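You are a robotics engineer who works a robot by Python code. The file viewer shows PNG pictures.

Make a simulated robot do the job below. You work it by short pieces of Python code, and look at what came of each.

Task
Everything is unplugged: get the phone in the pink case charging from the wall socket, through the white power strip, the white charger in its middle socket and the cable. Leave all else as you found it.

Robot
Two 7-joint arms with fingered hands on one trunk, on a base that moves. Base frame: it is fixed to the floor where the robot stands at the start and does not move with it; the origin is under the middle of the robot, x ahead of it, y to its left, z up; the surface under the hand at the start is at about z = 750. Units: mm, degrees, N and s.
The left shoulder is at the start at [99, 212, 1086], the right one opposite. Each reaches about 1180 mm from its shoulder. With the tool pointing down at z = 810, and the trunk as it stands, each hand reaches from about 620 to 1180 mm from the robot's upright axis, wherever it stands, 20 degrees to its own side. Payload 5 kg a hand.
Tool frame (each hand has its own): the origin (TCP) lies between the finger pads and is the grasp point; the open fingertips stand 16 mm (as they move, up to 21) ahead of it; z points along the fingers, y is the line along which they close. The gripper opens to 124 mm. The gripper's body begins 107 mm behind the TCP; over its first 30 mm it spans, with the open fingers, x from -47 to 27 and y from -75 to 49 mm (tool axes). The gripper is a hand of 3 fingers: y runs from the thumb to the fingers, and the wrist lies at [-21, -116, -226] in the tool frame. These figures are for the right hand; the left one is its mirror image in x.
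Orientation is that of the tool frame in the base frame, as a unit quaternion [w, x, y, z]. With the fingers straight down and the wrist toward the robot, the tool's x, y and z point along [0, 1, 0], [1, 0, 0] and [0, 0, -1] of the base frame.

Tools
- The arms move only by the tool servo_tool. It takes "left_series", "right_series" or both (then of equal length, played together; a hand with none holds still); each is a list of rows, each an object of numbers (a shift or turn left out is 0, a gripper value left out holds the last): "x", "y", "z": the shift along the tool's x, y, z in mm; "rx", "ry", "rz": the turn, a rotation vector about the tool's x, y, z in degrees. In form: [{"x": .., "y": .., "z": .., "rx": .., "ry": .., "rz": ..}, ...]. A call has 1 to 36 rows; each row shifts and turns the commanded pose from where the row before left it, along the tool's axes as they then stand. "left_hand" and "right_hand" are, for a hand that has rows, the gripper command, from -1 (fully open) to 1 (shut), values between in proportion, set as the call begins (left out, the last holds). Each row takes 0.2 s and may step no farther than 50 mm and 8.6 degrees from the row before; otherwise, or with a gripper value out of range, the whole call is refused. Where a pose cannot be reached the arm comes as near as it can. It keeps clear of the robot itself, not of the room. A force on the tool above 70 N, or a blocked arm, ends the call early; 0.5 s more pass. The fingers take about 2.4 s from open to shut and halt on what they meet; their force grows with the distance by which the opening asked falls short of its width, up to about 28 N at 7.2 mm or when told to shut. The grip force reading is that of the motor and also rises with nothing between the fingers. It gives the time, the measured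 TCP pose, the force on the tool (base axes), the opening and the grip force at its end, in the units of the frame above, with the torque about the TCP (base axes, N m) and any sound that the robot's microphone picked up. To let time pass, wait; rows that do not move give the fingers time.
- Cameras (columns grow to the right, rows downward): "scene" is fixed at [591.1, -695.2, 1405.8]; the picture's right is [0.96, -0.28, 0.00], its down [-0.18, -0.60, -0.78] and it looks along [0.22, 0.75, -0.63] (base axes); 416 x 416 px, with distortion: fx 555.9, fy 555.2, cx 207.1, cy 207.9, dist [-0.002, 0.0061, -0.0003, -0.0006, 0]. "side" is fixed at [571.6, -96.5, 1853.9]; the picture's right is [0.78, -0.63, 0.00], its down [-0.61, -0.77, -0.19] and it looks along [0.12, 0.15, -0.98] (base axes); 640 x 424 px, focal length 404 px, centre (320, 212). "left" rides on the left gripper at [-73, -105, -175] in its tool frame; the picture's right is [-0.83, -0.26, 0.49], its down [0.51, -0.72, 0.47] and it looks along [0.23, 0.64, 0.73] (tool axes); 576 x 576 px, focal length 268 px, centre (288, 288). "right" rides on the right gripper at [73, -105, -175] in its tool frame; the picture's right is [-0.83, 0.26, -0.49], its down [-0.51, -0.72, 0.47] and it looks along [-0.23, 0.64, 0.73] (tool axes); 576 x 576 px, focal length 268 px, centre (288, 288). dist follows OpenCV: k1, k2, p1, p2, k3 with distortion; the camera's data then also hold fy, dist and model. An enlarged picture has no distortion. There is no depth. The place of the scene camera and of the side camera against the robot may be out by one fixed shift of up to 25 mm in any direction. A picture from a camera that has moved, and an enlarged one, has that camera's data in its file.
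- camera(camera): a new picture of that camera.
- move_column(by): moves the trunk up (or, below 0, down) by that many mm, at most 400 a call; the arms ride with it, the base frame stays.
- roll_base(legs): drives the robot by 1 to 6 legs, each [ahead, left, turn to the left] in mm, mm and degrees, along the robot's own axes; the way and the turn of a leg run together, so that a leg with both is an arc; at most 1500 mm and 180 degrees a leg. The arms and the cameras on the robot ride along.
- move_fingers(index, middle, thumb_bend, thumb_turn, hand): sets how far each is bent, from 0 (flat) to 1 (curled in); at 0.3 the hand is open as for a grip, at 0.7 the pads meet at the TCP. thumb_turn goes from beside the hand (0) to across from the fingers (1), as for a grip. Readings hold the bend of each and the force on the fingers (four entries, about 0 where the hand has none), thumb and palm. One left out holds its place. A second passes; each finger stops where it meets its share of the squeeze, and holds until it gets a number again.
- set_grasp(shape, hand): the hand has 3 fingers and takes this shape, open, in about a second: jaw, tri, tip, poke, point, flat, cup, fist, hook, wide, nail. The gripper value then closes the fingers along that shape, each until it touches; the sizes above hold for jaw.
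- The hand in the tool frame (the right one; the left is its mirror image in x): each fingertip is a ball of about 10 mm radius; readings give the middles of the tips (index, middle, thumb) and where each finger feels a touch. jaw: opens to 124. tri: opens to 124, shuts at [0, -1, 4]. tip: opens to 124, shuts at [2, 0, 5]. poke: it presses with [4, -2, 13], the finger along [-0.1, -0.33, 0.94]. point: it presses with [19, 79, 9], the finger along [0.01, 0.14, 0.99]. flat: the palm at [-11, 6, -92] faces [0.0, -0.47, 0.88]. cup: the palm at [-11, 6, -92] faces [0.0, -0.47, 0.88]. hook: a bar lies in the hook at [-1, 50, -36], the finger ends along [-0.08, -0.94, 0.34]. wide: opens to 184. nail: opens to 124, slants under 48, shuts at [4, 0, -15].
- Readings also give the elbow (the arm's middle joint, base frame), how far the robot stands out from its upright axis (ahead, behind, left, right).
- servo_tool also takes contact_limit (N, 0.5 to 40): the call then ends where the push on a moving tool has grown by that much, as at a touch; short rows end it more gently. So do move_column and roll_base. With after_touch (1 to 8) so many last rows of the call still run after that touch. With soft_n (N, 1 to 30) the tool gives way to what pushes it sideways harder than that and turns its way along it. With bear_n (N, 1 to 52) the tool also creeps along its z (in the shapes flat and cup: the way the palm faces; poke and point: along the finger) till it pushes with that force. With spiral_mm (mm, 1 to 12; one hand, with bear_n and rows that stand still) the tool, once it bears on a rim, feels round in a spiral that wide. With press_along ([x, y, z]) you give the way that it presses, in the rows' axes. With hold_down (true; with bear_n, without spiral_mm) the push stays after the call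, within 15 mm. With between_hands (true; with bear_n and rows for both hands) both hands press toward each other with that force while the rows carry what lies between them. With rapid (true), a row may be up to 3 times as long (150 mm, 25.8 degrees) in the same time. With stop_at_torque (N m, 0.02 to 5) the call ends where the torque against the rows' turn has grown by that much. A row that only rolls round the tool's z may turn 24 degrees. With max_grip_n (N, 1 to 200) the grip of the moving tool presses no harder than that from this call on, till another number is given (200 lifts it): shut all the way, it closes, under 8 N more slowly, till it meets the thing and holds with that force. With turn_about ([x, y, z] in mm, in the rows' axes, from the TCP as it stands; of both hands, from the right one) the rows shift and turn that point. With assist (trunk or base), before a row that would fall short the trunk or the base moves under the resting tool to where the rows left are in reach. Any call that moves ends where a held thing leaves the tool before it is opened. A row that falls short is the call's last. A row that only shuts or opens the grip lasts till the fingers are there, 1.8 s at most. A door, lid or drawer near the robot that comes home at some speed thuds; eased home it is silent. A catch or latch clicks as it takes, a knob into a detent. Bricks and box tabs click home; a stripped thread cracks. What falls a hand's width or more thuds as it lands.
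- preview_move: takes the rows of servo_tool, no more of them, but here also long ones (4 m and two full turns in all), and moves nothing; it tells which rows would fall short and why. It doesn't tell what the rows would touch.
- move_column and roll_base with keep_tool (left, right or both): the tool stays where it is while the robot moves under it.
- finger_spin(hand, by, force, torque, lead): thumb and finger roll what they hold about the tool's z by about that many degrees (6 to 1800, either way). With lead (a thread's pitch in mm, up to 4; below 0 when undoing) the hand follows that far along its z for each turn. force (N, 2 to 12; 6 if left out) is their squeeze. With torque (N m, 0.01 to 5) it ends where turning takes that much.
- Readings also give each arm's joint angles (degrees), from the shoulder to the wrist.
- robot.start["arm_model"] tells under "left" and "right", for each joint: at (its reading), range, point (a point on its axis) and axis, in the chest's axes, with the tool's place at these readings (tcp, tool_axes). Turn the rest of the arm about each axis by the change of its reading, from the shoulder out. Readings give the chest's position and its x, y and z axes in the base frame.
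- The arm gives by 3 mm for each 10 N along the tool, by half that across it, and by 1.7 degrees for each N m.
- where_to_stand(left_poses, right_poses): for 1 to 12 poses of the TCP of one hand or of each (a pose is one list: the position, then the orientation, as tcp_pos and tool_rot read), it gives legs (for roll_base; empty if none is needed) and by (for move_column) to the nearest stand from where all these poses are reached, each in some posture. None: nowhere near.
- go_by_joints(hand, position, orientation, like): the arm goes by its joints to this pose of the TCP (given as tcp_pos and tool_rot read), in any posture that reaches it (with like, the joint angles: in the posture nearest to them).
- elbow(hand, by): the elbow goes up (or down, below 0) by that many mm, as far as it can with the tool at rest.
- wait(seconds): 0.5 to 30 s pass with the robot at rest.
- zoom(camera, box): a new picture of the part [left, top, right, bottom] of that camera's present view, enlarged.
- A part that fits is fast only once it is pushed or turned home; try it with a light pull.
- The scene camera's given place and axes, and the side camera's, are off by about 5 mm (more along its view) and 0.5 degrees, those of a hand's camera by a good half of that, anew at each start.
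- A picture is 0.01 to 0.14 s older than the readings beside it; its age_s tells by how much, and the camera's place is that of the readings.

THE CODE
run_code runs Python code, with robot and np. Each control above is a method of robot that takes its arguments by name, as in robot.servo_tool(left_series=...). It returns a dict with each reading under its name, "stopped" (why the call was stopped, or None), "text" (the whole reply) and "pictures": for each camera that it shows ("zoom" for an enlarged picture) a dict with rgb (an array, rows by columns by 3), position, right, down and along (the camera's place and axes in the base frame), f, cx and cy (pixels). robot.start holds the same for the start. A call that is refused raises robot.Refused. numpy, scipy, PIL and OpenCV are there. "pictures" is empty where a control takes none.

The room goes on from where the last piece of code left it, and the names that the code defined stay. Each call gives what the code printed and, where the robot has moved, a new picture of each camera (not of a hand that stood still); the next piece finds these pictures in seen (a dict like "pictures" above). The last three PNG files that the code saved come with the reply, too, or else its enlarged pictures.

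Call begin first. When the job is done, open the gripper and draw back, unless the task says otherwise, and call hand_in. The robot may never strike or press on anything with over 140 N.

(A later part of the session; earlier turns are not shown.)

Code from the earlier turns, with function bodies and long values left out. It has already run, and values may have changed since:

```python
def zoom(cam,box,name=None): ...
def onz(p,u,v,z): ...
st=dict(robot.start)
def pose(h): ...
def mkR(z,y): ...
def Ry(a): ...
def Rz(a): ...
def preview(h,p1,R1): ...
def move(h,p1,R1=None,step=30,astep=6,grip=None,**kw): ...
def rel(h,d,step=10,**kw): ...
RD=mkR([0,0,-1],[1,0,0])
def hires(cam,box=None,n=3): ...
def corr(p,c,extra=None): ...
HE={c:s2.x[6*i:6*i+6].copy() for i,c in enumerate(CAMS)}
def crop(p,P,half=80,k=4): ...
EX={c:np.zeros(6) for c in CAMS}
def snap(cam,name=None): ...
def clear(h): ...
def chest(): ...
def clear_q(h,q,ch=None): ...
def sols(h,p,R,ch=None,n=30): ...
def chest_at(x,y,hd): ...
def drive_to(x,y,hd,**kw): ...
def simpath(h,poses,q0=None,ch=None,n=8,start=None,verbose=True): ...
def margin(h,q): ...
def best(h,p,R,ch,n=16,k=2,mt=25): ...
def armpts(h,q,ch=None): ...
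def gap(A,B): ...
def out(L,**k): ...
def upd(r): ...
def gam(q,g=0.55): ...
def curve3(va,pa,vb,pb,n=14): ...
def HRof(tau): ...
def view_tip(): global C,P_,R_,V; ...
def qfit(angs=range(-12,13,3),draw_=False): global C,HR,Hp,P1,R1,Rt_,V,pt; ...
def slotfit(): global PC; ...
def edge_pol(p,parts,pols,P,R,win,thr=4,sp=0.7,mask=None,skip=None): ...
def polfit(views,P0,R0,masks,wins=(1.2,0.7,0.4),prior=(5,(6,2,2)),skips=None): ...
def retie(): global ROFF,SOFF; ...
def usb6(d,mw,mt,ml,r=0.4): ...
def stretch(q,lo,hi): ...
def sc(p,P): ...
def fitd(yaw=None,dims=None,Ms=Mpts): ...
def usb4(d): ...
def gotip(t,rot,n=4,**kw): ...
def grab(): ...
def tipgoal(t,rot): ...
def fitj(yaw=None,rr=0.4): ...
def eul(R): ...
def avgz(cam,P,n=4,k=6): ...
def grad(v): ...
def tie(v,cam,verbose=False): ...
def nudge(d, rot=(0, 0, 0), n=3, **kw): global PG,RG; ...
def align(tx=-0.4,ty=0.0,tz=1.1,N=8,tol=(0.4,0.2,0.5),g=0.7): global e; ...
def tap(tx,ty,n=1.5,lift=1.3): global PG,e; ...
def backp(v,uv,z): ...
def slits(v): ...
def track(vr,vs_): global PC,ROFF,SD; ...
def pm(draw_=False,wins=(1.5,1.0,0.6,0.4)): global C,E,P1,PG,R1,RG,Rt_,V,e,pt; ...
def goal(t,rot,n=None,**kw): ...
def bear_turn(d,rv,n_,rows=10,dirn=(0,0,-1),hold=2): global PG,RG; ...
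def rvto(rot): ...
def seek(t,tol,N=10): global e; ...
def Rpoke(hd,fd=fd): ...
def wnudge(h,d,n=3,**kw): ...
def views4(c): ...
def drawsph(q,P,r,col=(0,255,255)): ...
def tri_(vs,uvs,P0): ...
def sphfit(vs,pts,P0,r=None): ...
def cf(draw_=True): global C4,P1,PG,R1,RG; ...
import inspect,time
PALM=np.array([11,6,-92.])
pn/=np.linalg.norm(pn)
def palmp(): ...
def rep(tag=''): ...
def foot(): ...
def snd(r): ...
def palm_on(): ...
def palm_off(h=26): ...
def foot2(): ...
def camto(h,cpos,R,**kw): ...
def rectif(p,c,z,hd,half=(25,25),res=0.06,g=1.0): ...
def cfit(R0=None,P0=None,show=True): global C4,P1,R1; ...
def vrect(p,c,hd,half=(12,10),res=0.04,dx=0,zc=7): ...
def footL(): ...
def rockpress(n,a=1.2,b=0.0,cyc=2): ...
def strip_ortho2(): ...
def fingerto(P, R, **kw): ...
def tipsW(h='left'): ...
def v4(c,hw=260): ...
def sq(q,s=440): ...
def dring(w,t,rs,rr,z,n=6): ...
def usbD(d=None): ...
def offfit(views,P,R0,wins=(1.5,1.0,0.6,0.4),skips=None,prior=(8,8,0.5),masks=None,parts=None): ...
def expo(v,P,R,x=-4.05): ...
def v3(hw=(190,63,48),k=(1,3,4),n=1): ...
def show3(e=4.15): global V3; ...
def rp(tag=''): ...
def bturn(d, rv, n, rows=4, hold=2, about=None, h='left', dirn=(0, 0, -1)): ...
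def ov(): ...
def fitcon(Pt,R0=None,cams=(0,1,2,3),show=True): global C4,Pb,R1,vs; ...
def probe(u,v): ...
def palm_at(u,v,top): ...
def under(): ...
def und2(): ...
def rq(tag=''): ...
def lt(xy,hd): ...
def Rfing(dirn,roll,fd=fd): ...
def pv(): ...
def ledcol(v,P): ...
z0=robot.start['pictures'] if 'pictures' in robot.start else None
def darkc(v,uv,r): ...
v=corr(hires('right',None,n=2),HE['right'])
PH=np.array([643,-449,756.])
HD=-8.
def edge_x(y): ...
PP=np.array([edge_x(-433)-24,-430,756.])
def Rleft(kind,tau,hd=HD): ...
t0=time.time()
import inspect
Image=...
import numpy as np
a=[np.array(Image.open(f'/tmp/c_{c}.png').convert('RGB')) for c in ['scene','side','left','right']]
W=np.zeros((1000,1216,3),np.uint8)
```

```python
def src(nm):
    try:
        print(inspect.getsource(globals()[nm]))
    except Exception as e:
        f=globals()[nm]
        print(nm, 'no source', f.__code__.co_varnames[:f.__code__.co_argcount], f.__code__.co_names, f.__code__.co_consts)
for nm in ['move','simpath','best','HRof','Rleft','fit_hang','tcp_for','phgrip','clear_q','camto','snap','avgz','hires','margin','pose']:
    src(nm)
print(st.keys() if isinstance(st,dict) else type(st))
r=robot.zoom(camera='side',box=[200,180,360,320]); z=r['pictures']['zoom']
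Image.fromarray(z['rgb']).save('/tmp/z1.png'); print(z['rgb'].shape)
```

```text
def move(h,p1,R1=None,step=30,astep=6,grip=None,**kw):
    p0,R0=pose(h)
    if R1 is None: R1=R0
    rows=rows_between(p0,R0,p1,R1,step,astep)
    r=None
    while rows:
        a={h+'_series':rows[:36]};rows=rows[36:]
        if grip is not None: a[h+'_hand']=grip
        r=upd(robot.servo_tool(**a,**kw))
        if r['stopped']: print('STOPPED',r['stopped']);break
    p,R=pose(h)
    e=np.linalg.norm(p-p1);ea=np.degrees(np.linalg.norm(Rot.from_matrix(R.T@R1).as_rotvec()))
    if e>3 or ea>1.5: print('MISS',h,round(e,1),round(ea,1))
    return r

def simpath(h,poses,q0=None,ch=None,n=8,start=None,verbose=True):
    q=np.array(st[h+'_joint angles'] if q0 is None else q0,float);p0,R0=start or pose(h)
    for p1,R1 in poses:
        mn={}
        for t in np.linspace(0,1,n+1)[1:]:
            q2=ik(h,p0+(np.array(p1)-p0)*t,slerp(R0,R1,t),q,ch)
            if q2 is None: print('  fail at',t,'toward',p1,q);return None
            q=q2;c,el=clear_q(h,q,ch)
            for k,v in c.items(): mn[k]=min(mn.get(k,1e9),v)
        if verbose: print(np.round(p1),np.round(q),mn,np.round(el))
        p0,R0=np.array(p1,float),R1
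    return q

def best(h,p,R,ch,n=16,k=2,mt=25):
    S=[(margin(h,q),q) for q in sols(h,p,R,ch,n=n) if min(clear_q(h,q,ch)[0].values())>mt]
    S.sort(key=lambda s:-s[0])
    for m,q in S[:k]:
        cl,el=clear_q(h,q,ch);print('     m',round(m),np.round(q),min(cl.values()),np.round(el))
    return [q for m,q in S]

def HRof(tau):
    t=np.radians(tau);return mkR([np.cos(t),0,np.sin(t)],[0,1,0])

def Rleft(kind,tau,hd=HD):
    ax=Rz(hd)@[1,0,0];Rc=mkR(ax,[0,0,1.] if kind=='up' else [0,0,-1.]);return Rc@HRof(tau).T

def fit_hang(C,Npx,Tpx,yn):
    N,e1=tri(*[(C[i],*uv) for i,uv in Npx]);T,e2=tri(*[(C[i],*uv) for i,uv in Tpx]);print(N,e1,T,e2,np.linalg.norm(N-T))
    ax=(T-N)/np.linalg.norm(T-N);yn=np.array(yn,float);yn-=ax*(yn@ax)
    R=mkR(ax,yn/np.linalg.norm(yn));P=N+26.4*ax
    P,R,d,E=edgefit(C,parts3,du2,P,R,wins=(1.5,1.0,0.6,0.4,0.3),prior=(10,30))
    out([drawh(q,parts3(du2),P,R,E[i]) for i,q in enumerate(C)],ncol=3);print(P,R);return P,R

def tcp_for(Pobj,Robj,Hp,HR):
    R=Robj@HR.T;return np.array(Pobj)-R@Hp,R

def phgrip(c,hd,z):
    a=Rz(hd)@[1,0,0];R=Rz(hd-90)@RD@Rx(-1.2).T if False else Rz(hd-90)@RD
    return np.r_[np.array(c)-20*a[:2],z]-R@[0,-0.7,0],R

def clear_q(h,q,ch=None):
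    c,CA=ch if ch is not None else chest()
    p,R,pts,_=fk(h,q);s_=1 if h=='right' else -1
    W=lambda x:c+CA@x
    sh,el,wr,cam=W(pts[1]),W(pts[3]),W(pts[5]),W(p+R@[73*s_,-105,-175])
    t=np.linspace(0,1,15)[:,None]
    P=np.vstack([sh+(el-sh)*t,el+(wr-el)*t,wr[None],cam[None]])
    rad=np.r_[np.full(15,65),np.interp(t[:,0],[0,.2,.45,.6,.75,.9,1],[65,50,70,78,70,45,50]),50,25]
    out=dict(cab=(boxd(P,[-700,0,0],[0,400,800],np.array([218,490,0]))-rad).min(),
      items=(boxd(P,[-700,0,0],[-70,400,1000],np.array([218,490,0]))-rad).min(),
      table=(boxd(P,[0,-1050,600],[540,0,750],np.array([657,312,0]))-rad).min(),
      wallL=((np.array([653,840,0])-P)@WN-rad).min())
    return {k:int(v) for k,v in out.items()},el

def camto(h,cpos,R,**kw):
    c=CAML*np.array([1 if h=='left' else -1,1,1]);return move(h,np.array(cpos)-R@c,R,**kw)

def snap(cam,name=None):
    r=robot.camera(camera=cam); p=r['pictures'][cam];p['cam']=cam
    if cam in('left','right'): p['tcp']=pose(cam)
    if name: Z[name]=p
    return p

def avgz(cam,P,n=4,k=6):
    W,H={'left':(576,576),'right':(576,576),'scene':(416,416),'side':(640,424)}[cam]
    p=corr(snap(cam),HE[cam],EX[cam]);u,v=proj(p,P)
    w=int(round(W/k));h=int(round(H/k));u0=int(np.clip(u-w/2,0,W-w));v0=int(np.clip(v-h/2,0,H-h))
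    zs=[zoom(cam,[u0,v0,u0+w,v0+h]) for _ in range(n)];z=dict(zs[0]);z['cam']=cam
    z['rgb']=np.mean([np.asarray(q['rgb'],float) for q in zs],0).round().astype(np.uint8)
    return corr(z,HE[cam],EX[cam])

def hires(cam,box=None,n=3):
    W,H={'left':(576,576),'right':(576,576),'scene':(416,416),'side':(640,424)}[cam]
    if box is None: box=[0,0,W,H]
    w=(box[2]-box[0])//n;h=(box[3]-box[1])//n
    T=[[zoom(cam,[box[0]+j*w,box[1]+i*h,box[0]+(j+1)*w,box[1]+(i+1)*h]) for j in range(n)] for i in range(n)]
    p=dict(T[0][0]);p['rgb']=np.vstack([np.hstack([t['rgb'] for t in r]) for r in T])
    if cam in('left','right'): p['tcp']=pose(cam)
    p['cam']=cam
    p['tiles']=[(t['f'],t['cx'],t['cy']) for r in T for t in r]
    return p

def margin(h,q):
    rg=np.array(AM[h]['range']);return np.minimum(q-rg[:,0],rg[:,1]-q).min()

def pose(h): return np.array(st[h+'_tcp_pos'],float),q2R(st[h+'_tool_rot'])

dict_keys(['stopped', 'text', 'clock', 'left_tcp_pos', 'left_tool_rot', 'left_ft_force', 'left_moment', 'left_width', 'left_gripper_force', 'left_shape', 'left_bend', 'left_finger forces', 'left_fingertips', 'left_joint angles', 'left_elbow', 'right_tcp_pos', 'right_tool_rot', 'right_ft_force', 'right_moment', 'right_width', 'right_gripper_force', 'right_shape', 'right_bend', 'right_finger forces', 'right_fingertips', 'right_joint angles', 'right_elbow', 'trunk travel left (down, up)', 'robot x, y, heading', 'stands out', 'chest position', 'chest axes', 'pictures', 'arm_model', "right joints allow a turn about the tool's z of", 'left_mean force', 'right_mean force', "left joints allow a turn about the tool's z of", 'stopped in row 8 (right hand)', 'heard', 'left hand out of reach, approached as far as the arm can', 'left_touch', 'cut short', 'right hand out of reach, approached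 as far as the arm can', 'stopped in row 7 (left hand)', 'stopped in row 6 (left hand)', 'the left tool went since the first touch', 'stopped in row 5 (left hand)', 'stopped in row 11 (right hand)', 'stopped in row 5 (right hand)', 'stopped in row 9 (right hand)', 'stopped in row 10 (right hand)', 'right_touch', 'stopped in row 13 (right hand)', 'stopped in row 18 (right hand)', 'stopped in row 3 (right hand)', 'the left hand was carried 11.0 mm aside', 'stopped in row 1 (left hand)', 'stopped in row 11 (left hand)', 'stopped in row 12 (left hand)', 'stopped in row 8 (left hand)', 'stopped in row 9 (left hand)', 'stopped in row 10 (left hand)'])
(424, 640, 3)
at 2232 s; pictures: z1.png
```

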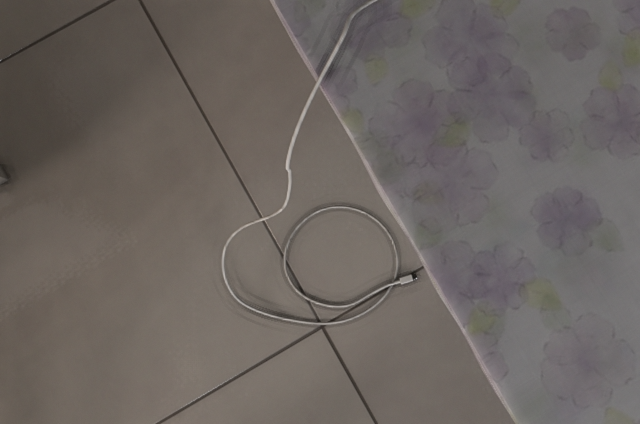

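```python
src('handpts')
X=Rz(HD)@[1,0,0];Y=Rz(HD)@[0,1,0];Zv=np.array([0,0,1.])
pnn=pn/np.linalg.norm(pn);fdir=np.array([0,0.88,0.47]);fdir/=np.linalg.norm(fdir)
def Rpalm(phi):  # palm faces +X ; fingers: phi=0 up, 90 right(-Y), 180 down
    f=np.cos(np.radians(phi))*Zv-np.sin(np.radians(phi))*Y
    A=np.column_stack([np.cross(fdir,pnn),fdir,pnn]);B=np.column_stack([np.cross(f,X),f,X]);return B@A.T
Rr=Rz(HD)@RD;pr=PP+X*(150.5+9.5-58)+np.array([0,0,8]);print(pr)
for b in [(-300,-600,0),(-200,-500,0),(-200,-600,0),(-150,-450,-8)]:
    ch=chest_at(*b);print('BASE',b)
    print('  right');qr=best('right',pr,Rr,ch,n=8,k=1)
    for kind,tau in [('down',135),('down',150),('up',45)]:
        R=Rleft(kind,tau);print('  ',kind,tau);q=best('left',PP-X*18,R,ch,n=10,k=1,mt=5)
        if q and qr: print('      gap',round(gap(armpts('left',q[0],ch),armpts('right',qr[0],ch))))
    for phi in (45,90,120,150):
        R=Rpalm(phi);p=PP-X*40-R@PALM;print('   palm',phi,np.round(p));q=best('left',p,R,ch,n=10,k=1,mt=5)
        if q and qr: print('      gap',round(gap(armpts('left',q[0],ch),armpts('right',qr[0],ch))))
```

```text
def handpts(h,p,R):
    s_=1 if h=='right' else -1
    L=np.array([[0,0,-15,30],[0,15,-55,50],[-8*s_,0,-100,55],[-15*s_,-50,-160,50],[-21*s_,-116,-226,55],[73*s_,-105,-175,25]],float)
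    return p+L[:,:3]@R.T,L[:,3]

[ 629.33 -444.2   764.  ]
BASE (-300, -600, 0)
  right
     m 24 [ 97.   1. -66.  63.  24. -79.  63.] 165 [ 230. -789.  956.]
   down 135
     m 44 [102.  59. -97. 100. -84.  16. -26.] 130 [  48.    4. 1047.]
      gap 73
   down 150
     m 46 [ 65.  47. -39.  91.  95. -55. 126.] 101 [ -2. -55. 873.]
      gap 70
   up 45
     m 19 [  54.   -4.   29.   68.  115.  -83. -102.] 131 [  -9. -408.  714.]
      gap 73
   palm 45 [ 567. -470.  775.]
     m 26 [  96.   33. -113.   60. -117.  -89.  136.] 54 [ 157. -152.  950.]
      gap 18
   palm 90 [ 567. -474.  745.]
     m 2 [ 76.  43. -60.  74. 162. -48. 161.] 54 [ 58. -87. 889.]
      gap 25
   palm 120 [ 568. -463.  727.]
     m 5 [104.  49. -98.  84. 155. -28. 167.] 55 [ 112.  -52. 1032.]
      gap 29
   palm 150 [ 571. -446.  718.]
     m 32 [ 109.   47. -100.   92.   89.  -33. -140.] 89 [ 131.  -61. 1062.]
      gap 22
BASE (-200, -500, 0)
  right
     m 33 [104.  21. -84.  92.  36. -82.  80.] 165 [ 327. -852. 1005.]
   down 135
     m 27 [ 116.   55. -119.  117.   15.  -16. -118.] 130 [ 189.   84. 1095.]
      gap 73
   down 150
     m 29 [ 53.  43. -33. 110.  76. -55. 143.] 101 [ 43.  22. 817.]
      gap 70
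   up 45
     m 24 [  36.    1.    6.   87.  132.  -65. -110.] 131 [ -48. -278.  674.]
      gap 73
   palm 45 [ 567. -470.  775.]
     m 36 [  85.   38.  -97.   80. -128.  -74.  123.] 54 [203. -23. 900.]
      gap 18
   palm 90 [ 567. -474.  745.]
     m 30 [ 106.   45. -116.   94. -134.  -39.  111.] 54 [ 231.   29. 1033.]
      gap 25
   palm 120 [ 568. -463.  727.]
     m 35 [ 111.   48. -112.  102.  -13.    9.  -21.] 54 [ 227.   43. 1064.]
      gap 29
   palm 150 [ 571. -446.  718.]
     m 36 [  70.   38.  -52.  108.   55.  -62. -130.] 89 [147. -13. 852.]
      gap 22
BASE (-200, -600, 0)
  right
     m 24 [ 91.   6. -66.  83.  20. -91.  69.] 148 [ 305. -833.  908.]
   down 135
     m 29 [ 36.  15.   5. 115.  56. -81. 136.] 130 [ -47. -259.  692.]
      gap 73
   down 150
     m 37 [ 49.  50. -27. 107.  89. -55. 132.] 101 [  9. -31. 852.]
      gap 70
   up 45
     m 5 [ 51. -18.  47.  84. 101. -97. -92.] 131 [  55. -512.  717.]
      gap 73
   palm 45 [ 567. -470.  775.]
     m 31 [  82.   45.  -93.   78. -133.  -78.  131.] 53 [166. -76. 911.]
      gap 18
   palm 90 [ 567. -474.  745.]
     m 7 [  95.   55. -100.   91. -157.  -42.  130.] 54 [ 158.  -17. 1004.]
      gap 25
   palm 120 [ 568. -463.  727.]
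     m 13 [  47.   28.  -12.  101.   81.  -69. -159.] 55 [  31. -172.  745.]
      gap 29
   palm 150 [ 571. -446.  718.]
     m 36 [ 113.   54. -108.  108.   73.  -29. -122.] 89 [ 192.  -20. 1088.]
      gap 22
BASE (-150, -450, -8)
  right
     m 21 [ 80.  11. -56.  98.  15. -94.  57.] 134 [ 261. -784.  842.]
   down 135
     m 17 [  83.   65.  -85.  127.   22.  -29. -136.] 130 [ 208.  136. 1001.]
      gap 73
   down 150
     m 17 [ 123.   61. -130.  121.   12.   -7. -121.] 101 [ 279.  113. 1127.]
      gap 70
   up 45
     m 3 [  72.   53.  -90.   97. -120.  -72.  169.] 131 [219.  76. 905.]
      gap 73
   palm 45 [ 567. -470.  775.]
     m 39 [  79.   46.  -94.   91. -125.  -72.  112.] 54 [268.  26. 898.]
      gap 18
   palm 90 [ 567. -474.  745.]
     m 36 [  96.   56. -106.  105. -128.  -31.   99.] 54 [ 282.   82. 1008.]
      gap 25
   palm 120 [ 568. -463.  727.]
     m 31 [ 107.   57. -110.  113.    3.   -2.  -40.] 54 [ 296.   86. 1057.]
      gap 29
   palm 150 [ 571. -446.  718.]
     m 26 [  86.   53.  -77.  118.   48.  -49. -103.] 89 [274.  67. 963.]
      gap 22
at 2232 s; pictures: none, as the robot has not moved
```

```python
ca=np.array([-0.23,0.64,0.73]);ca/=np.linalg.norm(ca)
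P1=np.array([560,-650,1000.]);R1=Rz(-45)@RD
P2=np.array([150,-950,950.]);R2=Rz(-110)@RD
P3=np.array([-120,-950,900.]);R3=Rz(-160)@RD
print(R3@ca)
simpath('right',[(P1,R1),(P2,R2),(P3,R3)])
```

```text
[-0.68 -0.   -0.73]
  fail at 0.125 toward [ 560. -650. 1000.] [ 108.7   69.3  -61.2  143.9   57.7 -113.2   94.9]
at 2232 s; pictures: none, as the robot has not moved
```

```python
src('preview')
print(pose('right'))
P0=np.array([620,-480,1000.]);R0=Rz(-34)@RD
q=simpath('right',[(P0,R0),(np.array([600,-750,1000.]),R1),(np.array([250,-1050,950.]),R2),(np.array([-100,-1050,900.]),Rz(-150)@RD)],q0=np.array(st['right_joint angles'])+[0,0,0,-4,0,4,0],n=4)
```

```text
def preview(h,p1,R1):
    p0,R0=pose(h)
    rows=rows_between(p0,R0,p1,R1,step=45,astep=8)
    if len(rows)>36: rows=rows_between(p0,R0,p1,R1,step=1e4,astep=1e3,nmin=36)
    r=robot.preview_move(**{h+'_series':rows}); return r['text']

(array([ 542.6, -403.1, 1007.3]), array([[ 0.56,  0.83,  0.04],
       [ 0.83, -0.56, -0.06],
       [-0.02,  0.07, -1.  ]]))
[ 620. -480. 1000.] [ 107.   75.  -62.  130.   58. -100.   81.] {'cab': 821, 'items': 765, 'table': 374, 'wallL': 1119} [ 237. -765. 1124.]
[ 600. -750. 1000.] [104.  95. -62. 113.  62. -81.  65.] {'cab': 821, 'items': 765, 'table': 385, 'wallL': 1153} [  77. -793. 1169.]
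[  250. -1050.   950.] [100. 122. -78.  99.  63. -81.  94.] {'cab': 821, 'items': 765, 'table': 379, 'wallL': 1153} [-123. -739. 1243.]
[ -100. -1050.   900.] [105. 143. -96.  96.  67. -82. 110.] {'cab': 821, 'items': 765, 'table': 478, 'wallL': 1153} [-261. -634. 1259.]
at 2232 s; pictures: none, as the robot has not moved
```

```python
move('right',P0,R0);print(st['right_joint angles'])
move('right',np.array([600,-750,1000.]),R1);print(st['right_joint angles'])
move('right',np.array([250,-1050,1000.]),R2);print(st['right_joint angles'],st['right_elbow'])
print(preview('right',np.array([50,-1100,1000.]),Rz(-150)@RD)[:400])
```

```text
MISS right 3.2 0.2
[107.4, 75.0, -61.2, 129.9, 58.2, -99.7, 81.4]
MISS right 3.3 0.3
[99.0, 95.1, -58.0, 113.3, 61.4, -80.5, 65.4]
[103.8, 121.6, -73.4, 98.1, 62.9, -88.1, 89.4] [-124.8, -739.4, 1230.7]
every row is in reach
right fingertips at the last pose, as now bent (base frame): [[29.0, -1113.0, 995.0], [46.0, -1087.0, 1057.0], [71.0, -1088.0, 996.0]]
at 2242 s; pictures: scene, right, side
```

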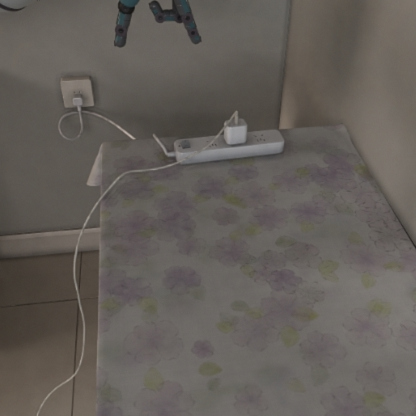

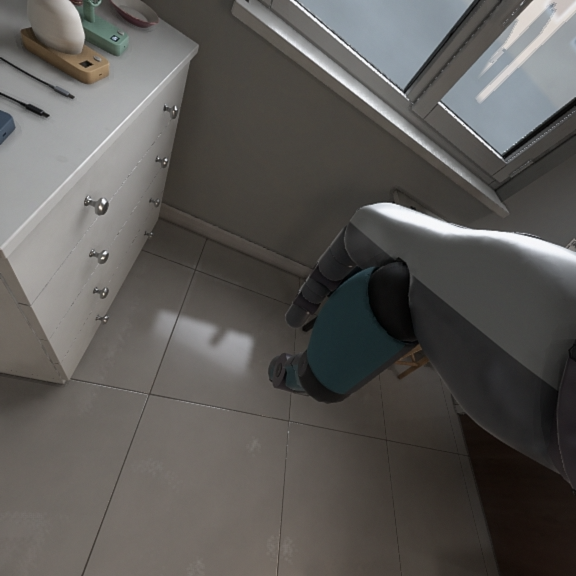

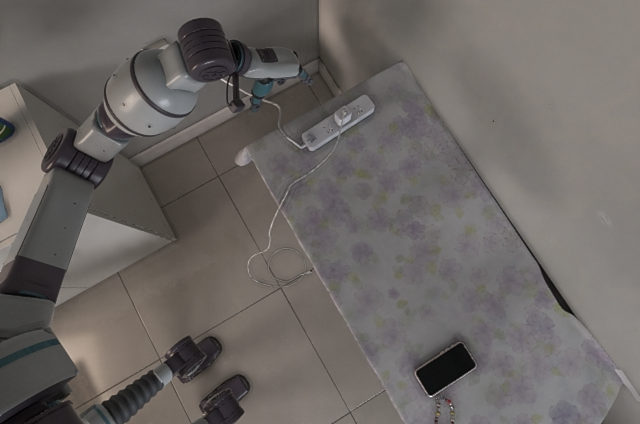

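```python
v=seen['right']
for nm,uv in [('dresser corner',(65,383)),('dresser far',(160,215)),('dark1',(462,420)),('dark2',(495,570)),('wood',(400,378))]:
    print(nm,np.round(onz(v,*uv,0)))
move('right',np.array([50,-1050,1050.]),Rz(-160)@RD);print(st['right_joint angles'],st['right_elbow'])
```

```text
dresser corner [  537. -1205.    -0.]
dresser far [  407. -2062.     0.]
dark1 [-1703. -1113.     0.]
dark2 [-1538.  -404.     0.]
wood [-1168. -1353.     0.]
[92.3, 132.7, -72.7, 92.0, 78.1, -102.6, 119.9] [-171.7, -687.2, 1314.0]
at 2246 s; pictures: scene, right, side
```

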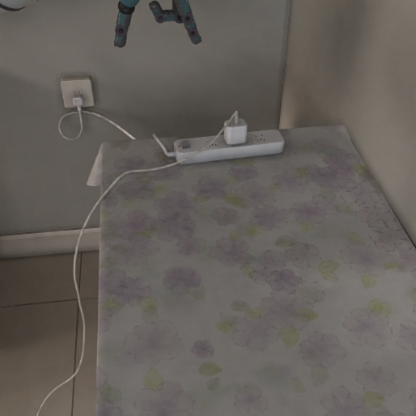

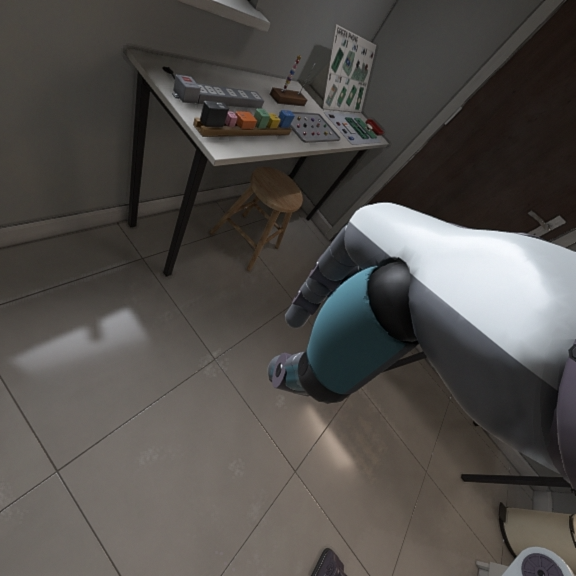

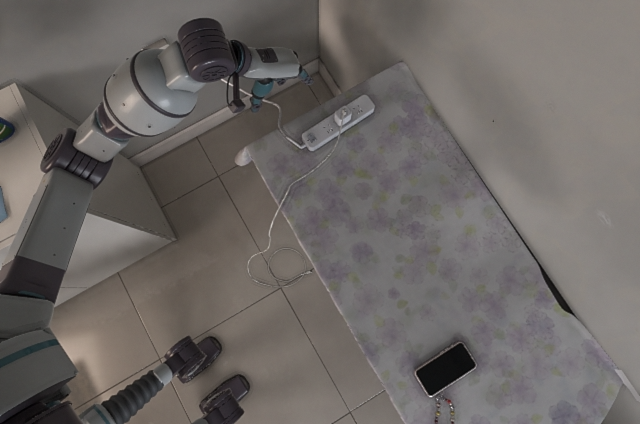

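```python
v=seen['right']
for nm,uv in [('desk leg',(168,273)),('chair leg',(463,478)),('bin',(503,520)),('leg2',(385,368)),('foot',(328,552))]:
    print(nm,np.round(onz(v,*uv,0)))
move('right',np.array([300,-1000,1050.]),Rz(-100)@RD)
move('right',np.array([620,-700,1020.]),Rz(-35)@RD);print(st['right_joint angles'],st['right_elbow'])
sc=hires('scene',[0,140,208,416],n=2);sd=zoom('side',[200,140,360,300])
print(sc['rgb'].shape)
out([sc['rgb'],sd['rgb']],ncol=2)
```

```text
desk leg [ -449. -1559.     0.]
chair leg [-917.  477.    0.]
bin [-915.  825.    0.]
leg2 [-1094.  -276.     0.]
foot [-110. -207.    0.]
MISS right 3.4 0.3
[87.7, 92.8, -43.3, 114.7, 65.0, -79.6, 58.7] [95.2, -792.2, 1169.1]
(832, 832, 3)
at 2255 s; pictures: scene, right, side, v280.png
```

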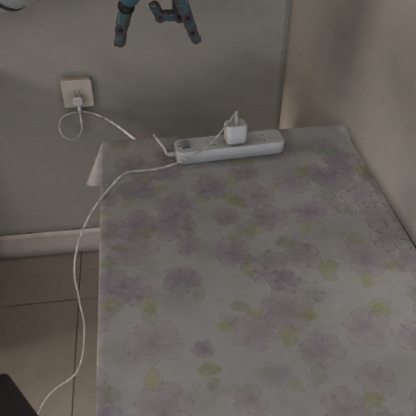

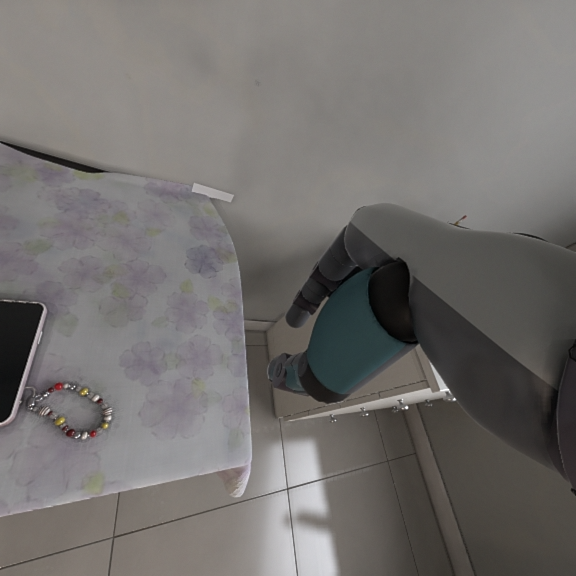

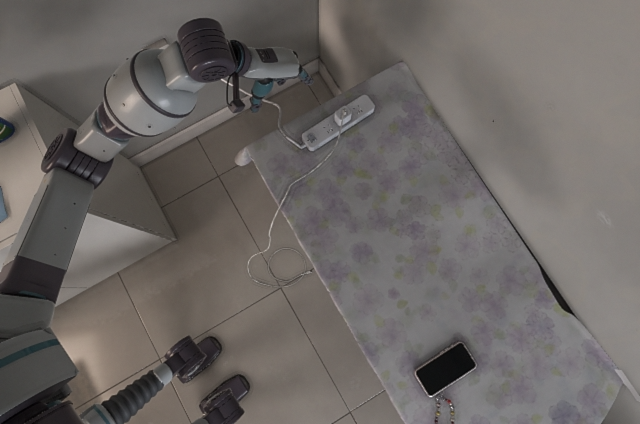

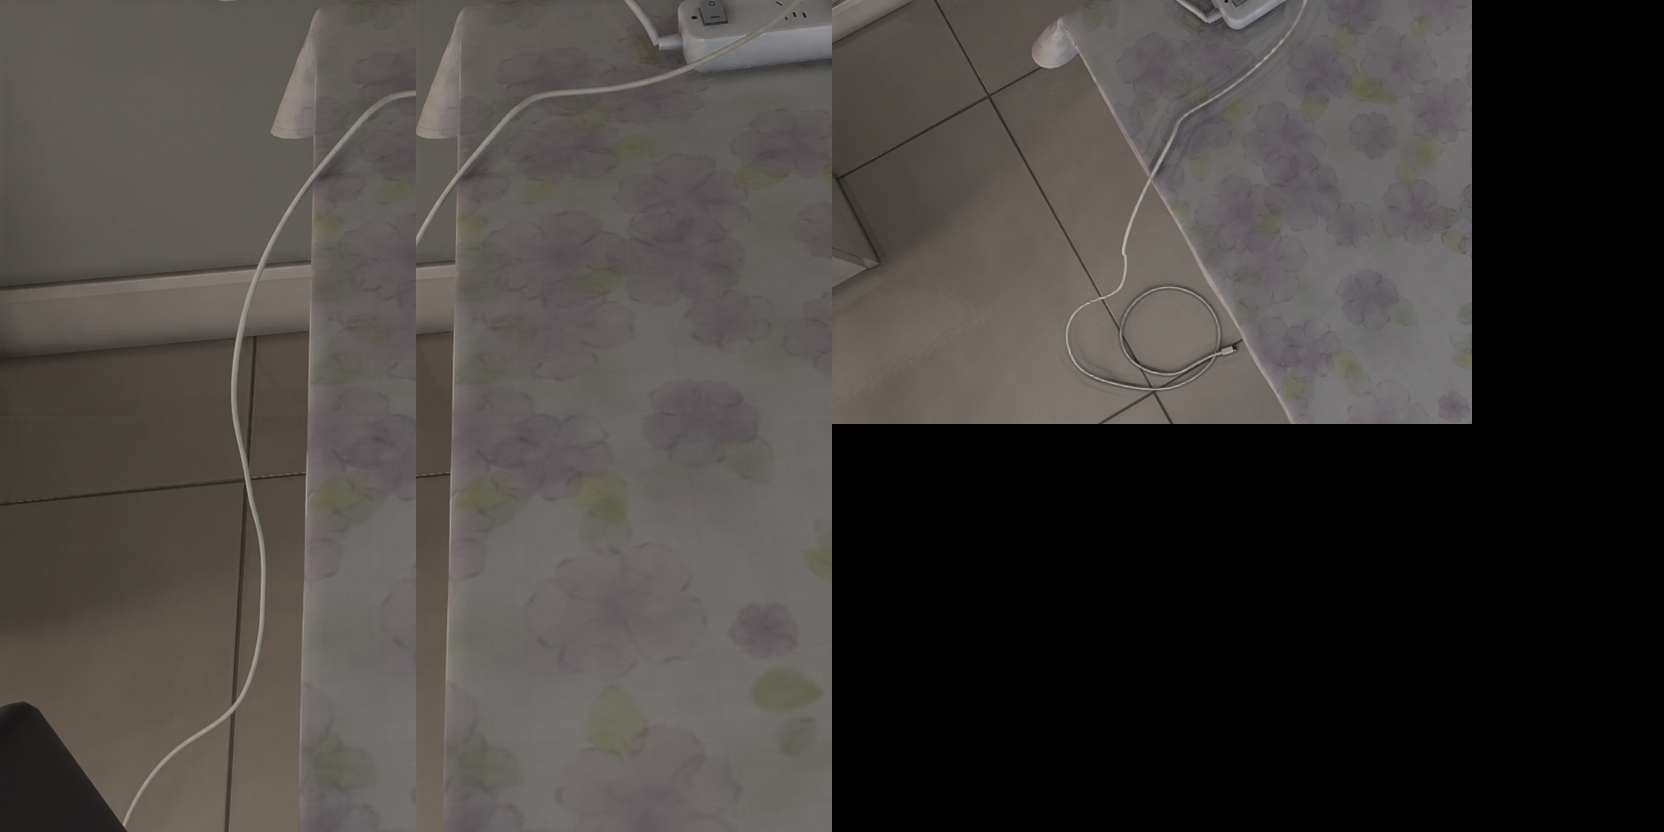

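```python
rel('left',[0,0,40],step=20)
drive_to(-200,-300,0)
print(pose('left')[0],pose('right')[0],st['left_joint angles'],clear('left'))
def Rhs(h,hd,pitch):  # handshake pose: z heading hd, pitched down
    z=Rz(hd)@Ry(pitch)@[1,0,0];y=Rz(hd)@[0,1. if h=='left' else -1.,0];return mkR(z,y)
print(Rhs('left',0,30))
c,CA=chest();ch=(c-[0,0,150],CA)
q=simpath('left',[(np.array([470,60,950.]),Rhs('left',-5,45))])
q=simpath('left',[(np.array([450,80,500.]),Rhs('left',-5,25)),(np.array([450,80,300.]),Rhs('left',-5,25)),(np.array([560,100,300.]),Rhs('left',-5,25)),(np.array([500,0,800.]),Rhs('left',-5,10)),(np.array([560,-120,1300.]),Rhs('left',-10,0))],q0=q,ch=ch,start=(np.array([470,60,800.]),Rhs('left',-5,45)))
```

```text
base [-192.4, -298.6, 0.3] None []
[ 619.9  104.5 1020.5] [ 434.  -894.2 1021.6] [86.7, 48.8, -22.2, 97.3, 56.9, -92.3, 12.5] {'cab': 223, 'items': 165, 'table': 393, 'wallL': 561}
[[-0.5   0.    0.87]
 [ 0.    1.    0.  ]
 [-0.87  0.   -0.5 ]]
  fail at 1.0 toward [470.  60. 950.] [  54.53   41.43  -11.11  136.2     4.4  -109.43  103.06]
[450.  80. 500.] [ 18.  31. -14. 117. -42. -63. 150.] {'cab': 261, 'items': 261, 'table': 236, 'wallL': 662} [-181.  155.  587.]
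[450.  80. 300.] [ 20.  18. -13.  89. -65. -44. 170.] {'cab': 332, 'items': 332, 'table': 266, 'wallL': 730} [-175.   60.  545.]
[560. 100. 300.] [ 33.  17. -13.  76. -62. -41. 168.] {'cab': 392, 'items': 399, 'table': 219, 'wallL': 796} [-72.  53. 539.]
[500.   0. 800.] [ 36.  18. -12. 136. -39. -76. 126.] {'cab': 392, 'items': 392, 'table': 185, 'wallL': 792} [-45.  64. 545.]
[ 560. -120. 1300.] [ 101.    2.  -17.  120.  -31. -105.  100.] {'cab': 399, 'items': 399, 'table': 200, 'wallL': 800} [351. -76. 853.]
at 2260 s; pictures: scene, right, left, side
```

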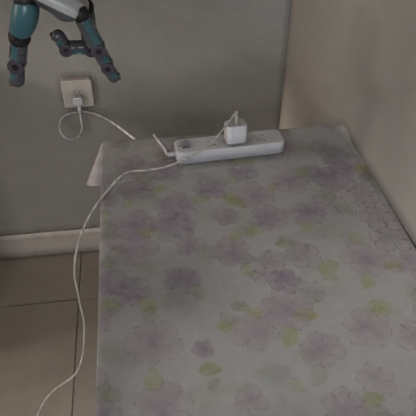

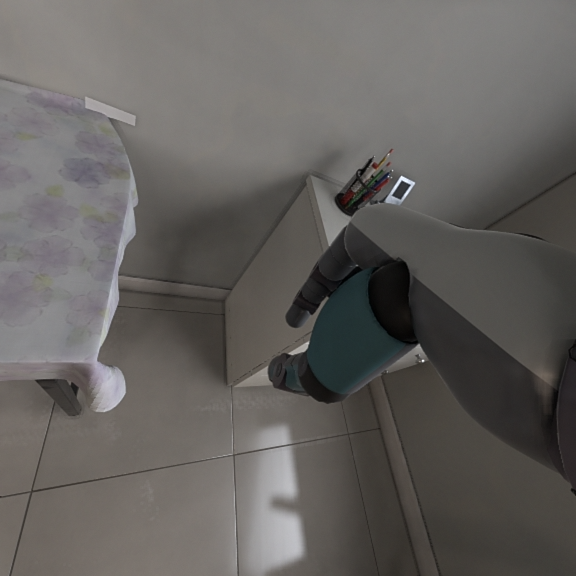

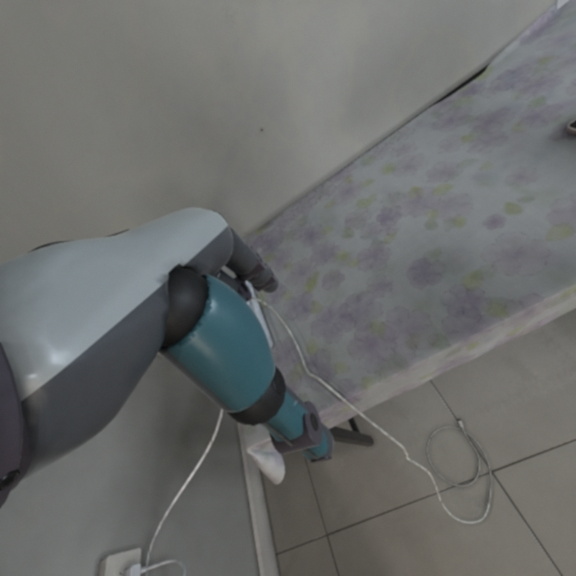

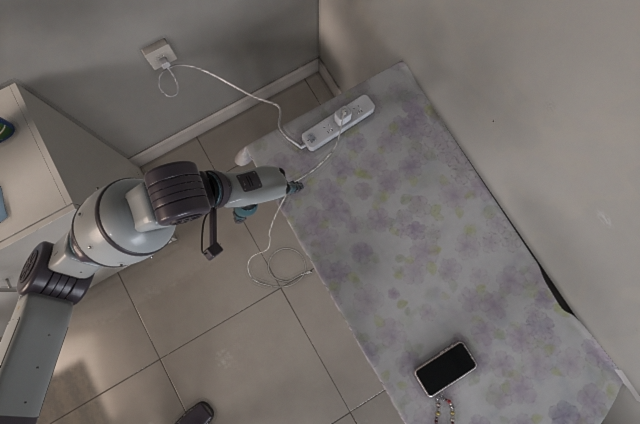

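```python
vl=corr(snap('left'),HE['left'],EX['left']);vs=corr(snap('scene'),HE['scene'],EX['scene'])
pa=[(101,197),(88,215),(78,245),(76,270),(80,305),(84,335),(82,360),(74,377),(55,388),(42,405)]
pb=[(345,400),(360,413),(385,433),(404,448),(409,459),(428,471),(438,490),(442,503),(455,518),(472,522),(488,510)]
print(np.round(curve3(vs,pa,vl,pb,n=14)))
vd=corr(snap('side'),HE['side'],EX['side'])
print('B',np.round(onz(vd,302,270,3)),np.round(onz(vl,461,424,3)))
for bx,dz in [(-400,200),(-350,150)]:
    c,CA=chest_at(bx,-280,0);ch=(c-[0,0,dz],CA);print('base',bx,dz)
    p0,R0=pose('left');p0=p0+[bx+192,18,-dz]
    q=simpath('left',[(np.array([430,80,700.]),Rhs('left',-5,50)),(np.array([450,80,300.]),Rhs('left',-5,35)),(np.array([560,100,300.]),Rhs('left',-5,35)),(np.array([500,0,800.]),Rhs('left',-5,20)),(np.array([560,-120,1300.]),Rhs('left',-10,0))],ch=ch,start=(p0,R0))
```

```text
[[644. 142. 755.   4.   0.]
 [623. 137. 732.   1.  13.]
 [604. 134. 698.   0.  27.]
 [590. 130. 661.   1.  38.]
 [579. 127. 619.   0.  47.]
 [573. 130. 568.   1.  53.]
 [569. 139. 506.   0.  58.]
 [568. 150. 437.   1.  61.]
 [564. 161. 364.   1.  65.]
 [554. 164. 298.   0.  71.]
 [536. 155. 247.   0.  79.]
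 [502. 159. 202.   1.  92.]
 [457. 183. 150.   0. 108.]
 [422. 185.  93.   1. 120.]]
B [581.  18.   3.] [594.  -8.   3.]
base -400 200
[430.  80. 700.] [  65.   29.  -19.  111.   -8. -104.  107.] {'cab': 170, 'items': 170, 'table': 248, 'wallL': 569} [-58. 160. 608.]
[450.  80. 300.] [ 47.  21. -25.  75. -38. -54. 149.] {'cab': 307, 'items': 307, 'table': 223, 'wallL': 706} [-171.   95.  518.]
[560. 100. 300.] [ 62.  17. -26.  52. -40. -46. 152.] {'cab': 385, 'items': 385, 'table': 187, 'wallL': 783} [-61.  57. 558.]
[500.   0. 800.] [ 67.  20. -21. 109. -26. -85. 123.] {'cab': 364, 'items': 364, 'table': 157, 'wallL': 764} [-31.  88. 590.]
[ 560. -120. 1300.] [113.   5. -22.  86. -25. -86. 117.] {'cab': 376, 'items': 376, 'table': 303, 'wallL': 777} [164. -37. 895.]
base -350 150
[430.  80. 700.] [  56.   30.  -17.  117.  -10. -103.  109.] {'cab': 160, 'items': 160, 'table': 248, 'wallL': 560} [-67. 167. 626.]
[450.  80. 300.] [ 42.  20. -24.  75. -44. -52. 154.] {'cab': 302, 'items': 302, 'table': 223, 'wallL': 701} [-162.   89.  554.]
[560. 100. 300.] [ 56.  16. -25.  54. -45. -44. 157.] {'cab': 389, 'items': 389, 'table': 187, 'wallL': 787} [-50.  57. 585.]
[500.   0. 800.] [ 58.  20. -20. 115. -30. -84. 124.] {'cab': 364, 'items': 364, 'table': 157, 'wallL': 763} [-39.  90. 602.]
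[ 560. -120. 1300.] [105.   5. -21.  98. -27. -90. 114.] {'cab': 375, 'items': 375, 'table': 303, 'wallL': 776} [202. -34. 883.]
at 2262 s; pictures: none, as the robot has not moved
```

```python
drive_to(-370,-260,0)
r=upd(robot.move_column(by=-170));print(r['stopped'],st['chest position'],pose('left')[0],pose('right')[0])
Rg=Rhs('left',0,30)
q=simpath('left',[(np.array([440,120,650.]),Rhs('left',0,50)),(np.array([450,160,400.]),Rg),(np.array([561,162,340.]),Rg)])
if q is not None:
    move('left',np.array([440,120,650.]),Rhs('left',0,50));move('left',np.array([460,160,395.]),Rg,grip=-0.2)
print(st['left_joint angles'],st['left_width'],st['left_fingertips'],st['left_shape'])
```

```text
base [-369.1, -256.7, 0.1] None []
None [-262.7, -255.9, 991.8] [439.4 140.7 852.2] [ 251.3 -857.5  852.6]
[440. 120. 650.] [  61.   23.  -11.  115.  -18. -100.  106.] {'cab': 144, 'items': 144, 'table': 215, 'wallL': 545} [-71. 140. 572.]
[450. 160. 400.] [ 44.  20. -11.  91. -41. -56. 144.] {'cab': 327, 'items': 327, 'table': 213, 'wallL': 726} [-192.  117.  530.]
[561. 162. 340.] [ 60.  16. -14.  64. -48. -46. 153.] {'cab': 356, 'items': 357, 'table': 177, 'wallL': 759} [-72.  77. 549.]
MISS left 4.5 0.2
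[45.5, 19.2, -10.8, 89.5, -41.2, -54.7, 143.2] 75.2 [[-1.0, 47.5, 5.4], [12.9, -3.9, -55.8], [-0.5, -48.0, 4.1]] tip
at 2275 s; pictures: scene, right, left, side
```

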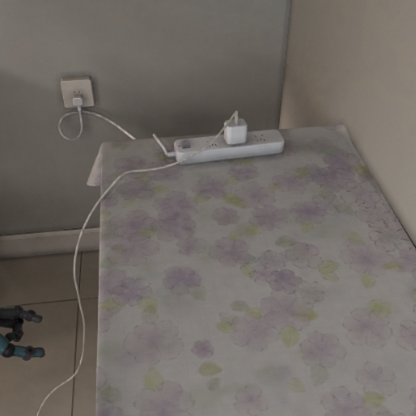

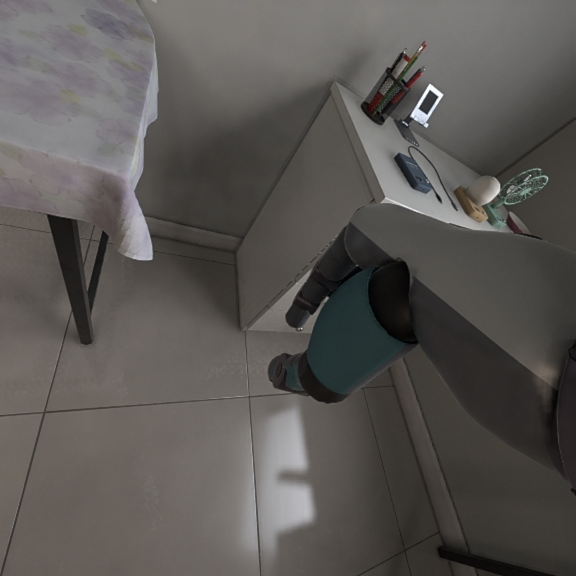

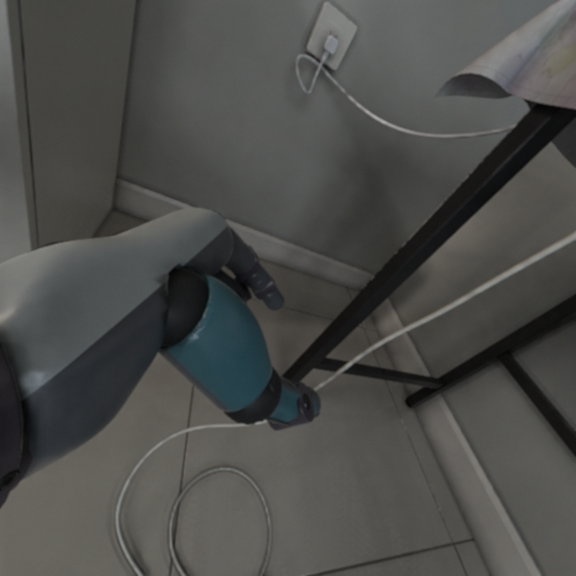

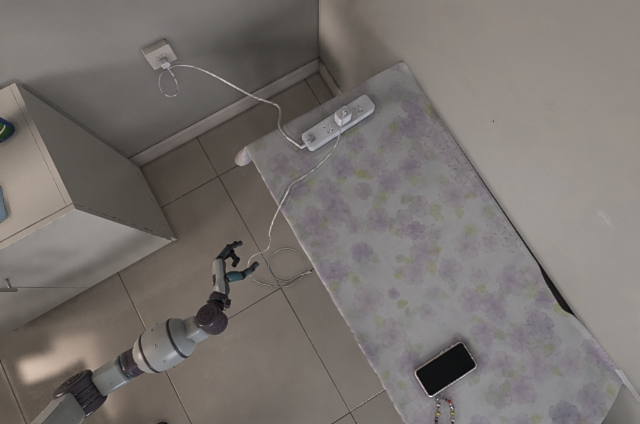

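```python
vl2=corr(snap('left'),HE['left'],EX['left'])
pc=[(575,237),(520,266),(470,295),(420,322),(380,343),(350,363),(318,389)]
print(np.round(curve3(vl2,pc,vs,pa,n=10),1))
print(np.round(curve3(vl2,pc,vl,pb,n=10),1))
print(pose('left'))
```

```text
[[572.1 131.3 559.3   1.1  59. ]
 [571.5 135.1 545.3   0.7  61. ]
 [570.7 137.8 528.4   1.3  64. ]
 [569.7 139.7 508.6   0.   68. ]
 [568.9 142.8 486.3   0.1  72. ]
 [568.1 147.5 460.9   0.8  76. ]
 [567.1 152.9 430.4   0.3  81. ]
 [565.4 157.8 394.2   1.2  87. ]
 [562.  159.9 353.4   0.1  94. ]
 [554.7 156.7 309.3   1.3 103. ]]
[[597.8 141.  560.8   0.2  42. ]
 [672.6 173.2 542.6   0.1  13. ]
 [648.3 167.8 520.2   0.   24. ]
 [435.7  85.2 533.8   0.5 145. ]
 [568.6 142.4 486.5   0.6  59. ]
 [527.6 129.2 477.2   0.1  79. ]
 [539.  140.  445.8   0.3  74. ]
 [509.7 130.5 434.6   0.   88. ]
 [545.1 151.3 369.    0.1  73. ]
 [535.3 147.1 332.5   0.1  78. ]]
(array([463.2, 158.7, 397.9]), array([[-0.5 , -0.  ,  0.87],
       [-0.  ,  1.  , -0.  ],
       [-0.87, -0.  , -0.5 ]]))
at 2275 s; pictures: none, as the robot has not moved
```

```python
def goto(h,p,R,n=2,**kw):
    r=move(h,p,R,**kw)
    for i in range(n):
        e=np.array(p)-pose(h)[0]
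        if np.linalg.norm(e)<1.2: break
        r=rel(h,e)
    return r
G=np.array([560,159,340.])
goto('left',G-Rg@[-1,0,2],Rg,step=15,grip=0.3)
print(pose('left')[0],st['left_width'],st['left_fingertips'])
a=avgz('left',G,n=1,k=4);b=avgz('scene',G,n=1,k=4)
out([a['rgb'],b['rgb']],ncol=2)
```

```text
[557.9 158.7 339.7] 43.9 [[-1.4, 30.9, 5.1], [13.0, -4.6, -55.7], [0.2, -32.7, 2.9]]
at 2278 s; pictures: scene, left, side, v281.png
```

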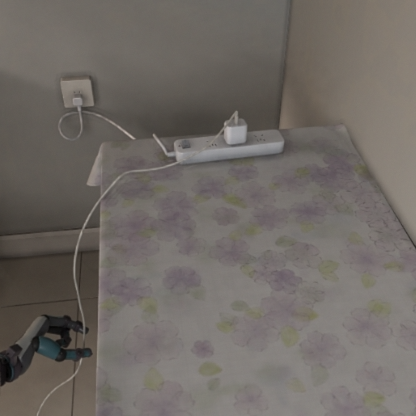

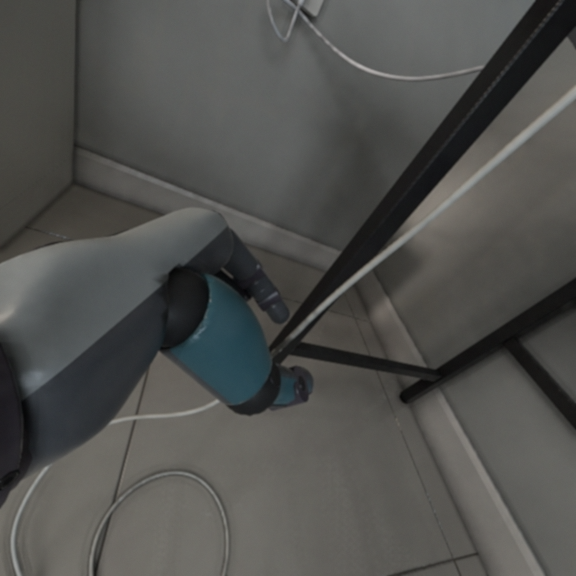

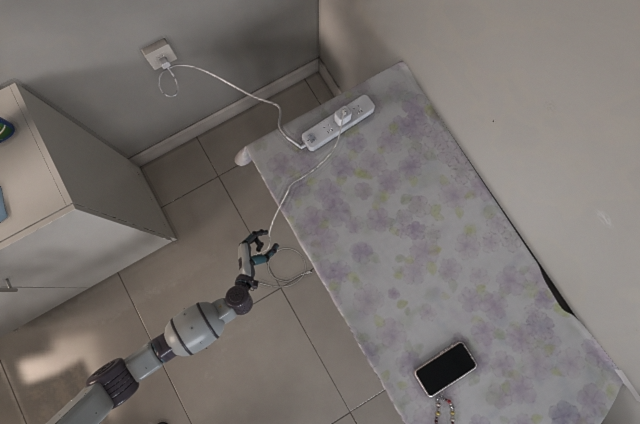

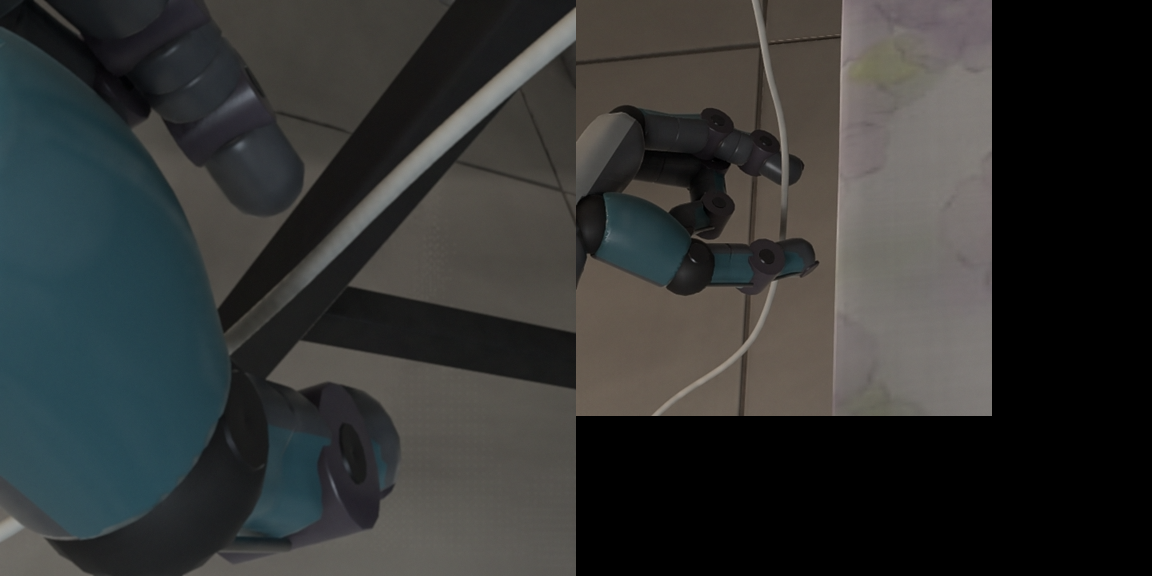

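```python
rel('left',[-5,0,0])
r=upd(robot.servo_tool(left_series=[{}]*6,left_hand=1.0,max_grip_n=10))
print(st['left_width'],st['left_gripper_force'],st['left_fingertips'],st.get('left_touch'),st['left_finger forces'])
a=avgz('left',G,n=1,k=4);b=avgz('scene',G,n=1,k=4)
out([a['rgb'],b['rgb']],ncol=2)
```

```text
0.3 9.9 [[-4.6, 7.1, 6.3], [13.6, -3.4, -69.6], [-0.9, -12.2, 5.5]] [[-3.6, -1.0, 10.3], None, None] [0.0, 0.0, 0.0, 0.1, 0.0, 0.0]
at 2282 s; pictures: scene, left, side, v282.png
```

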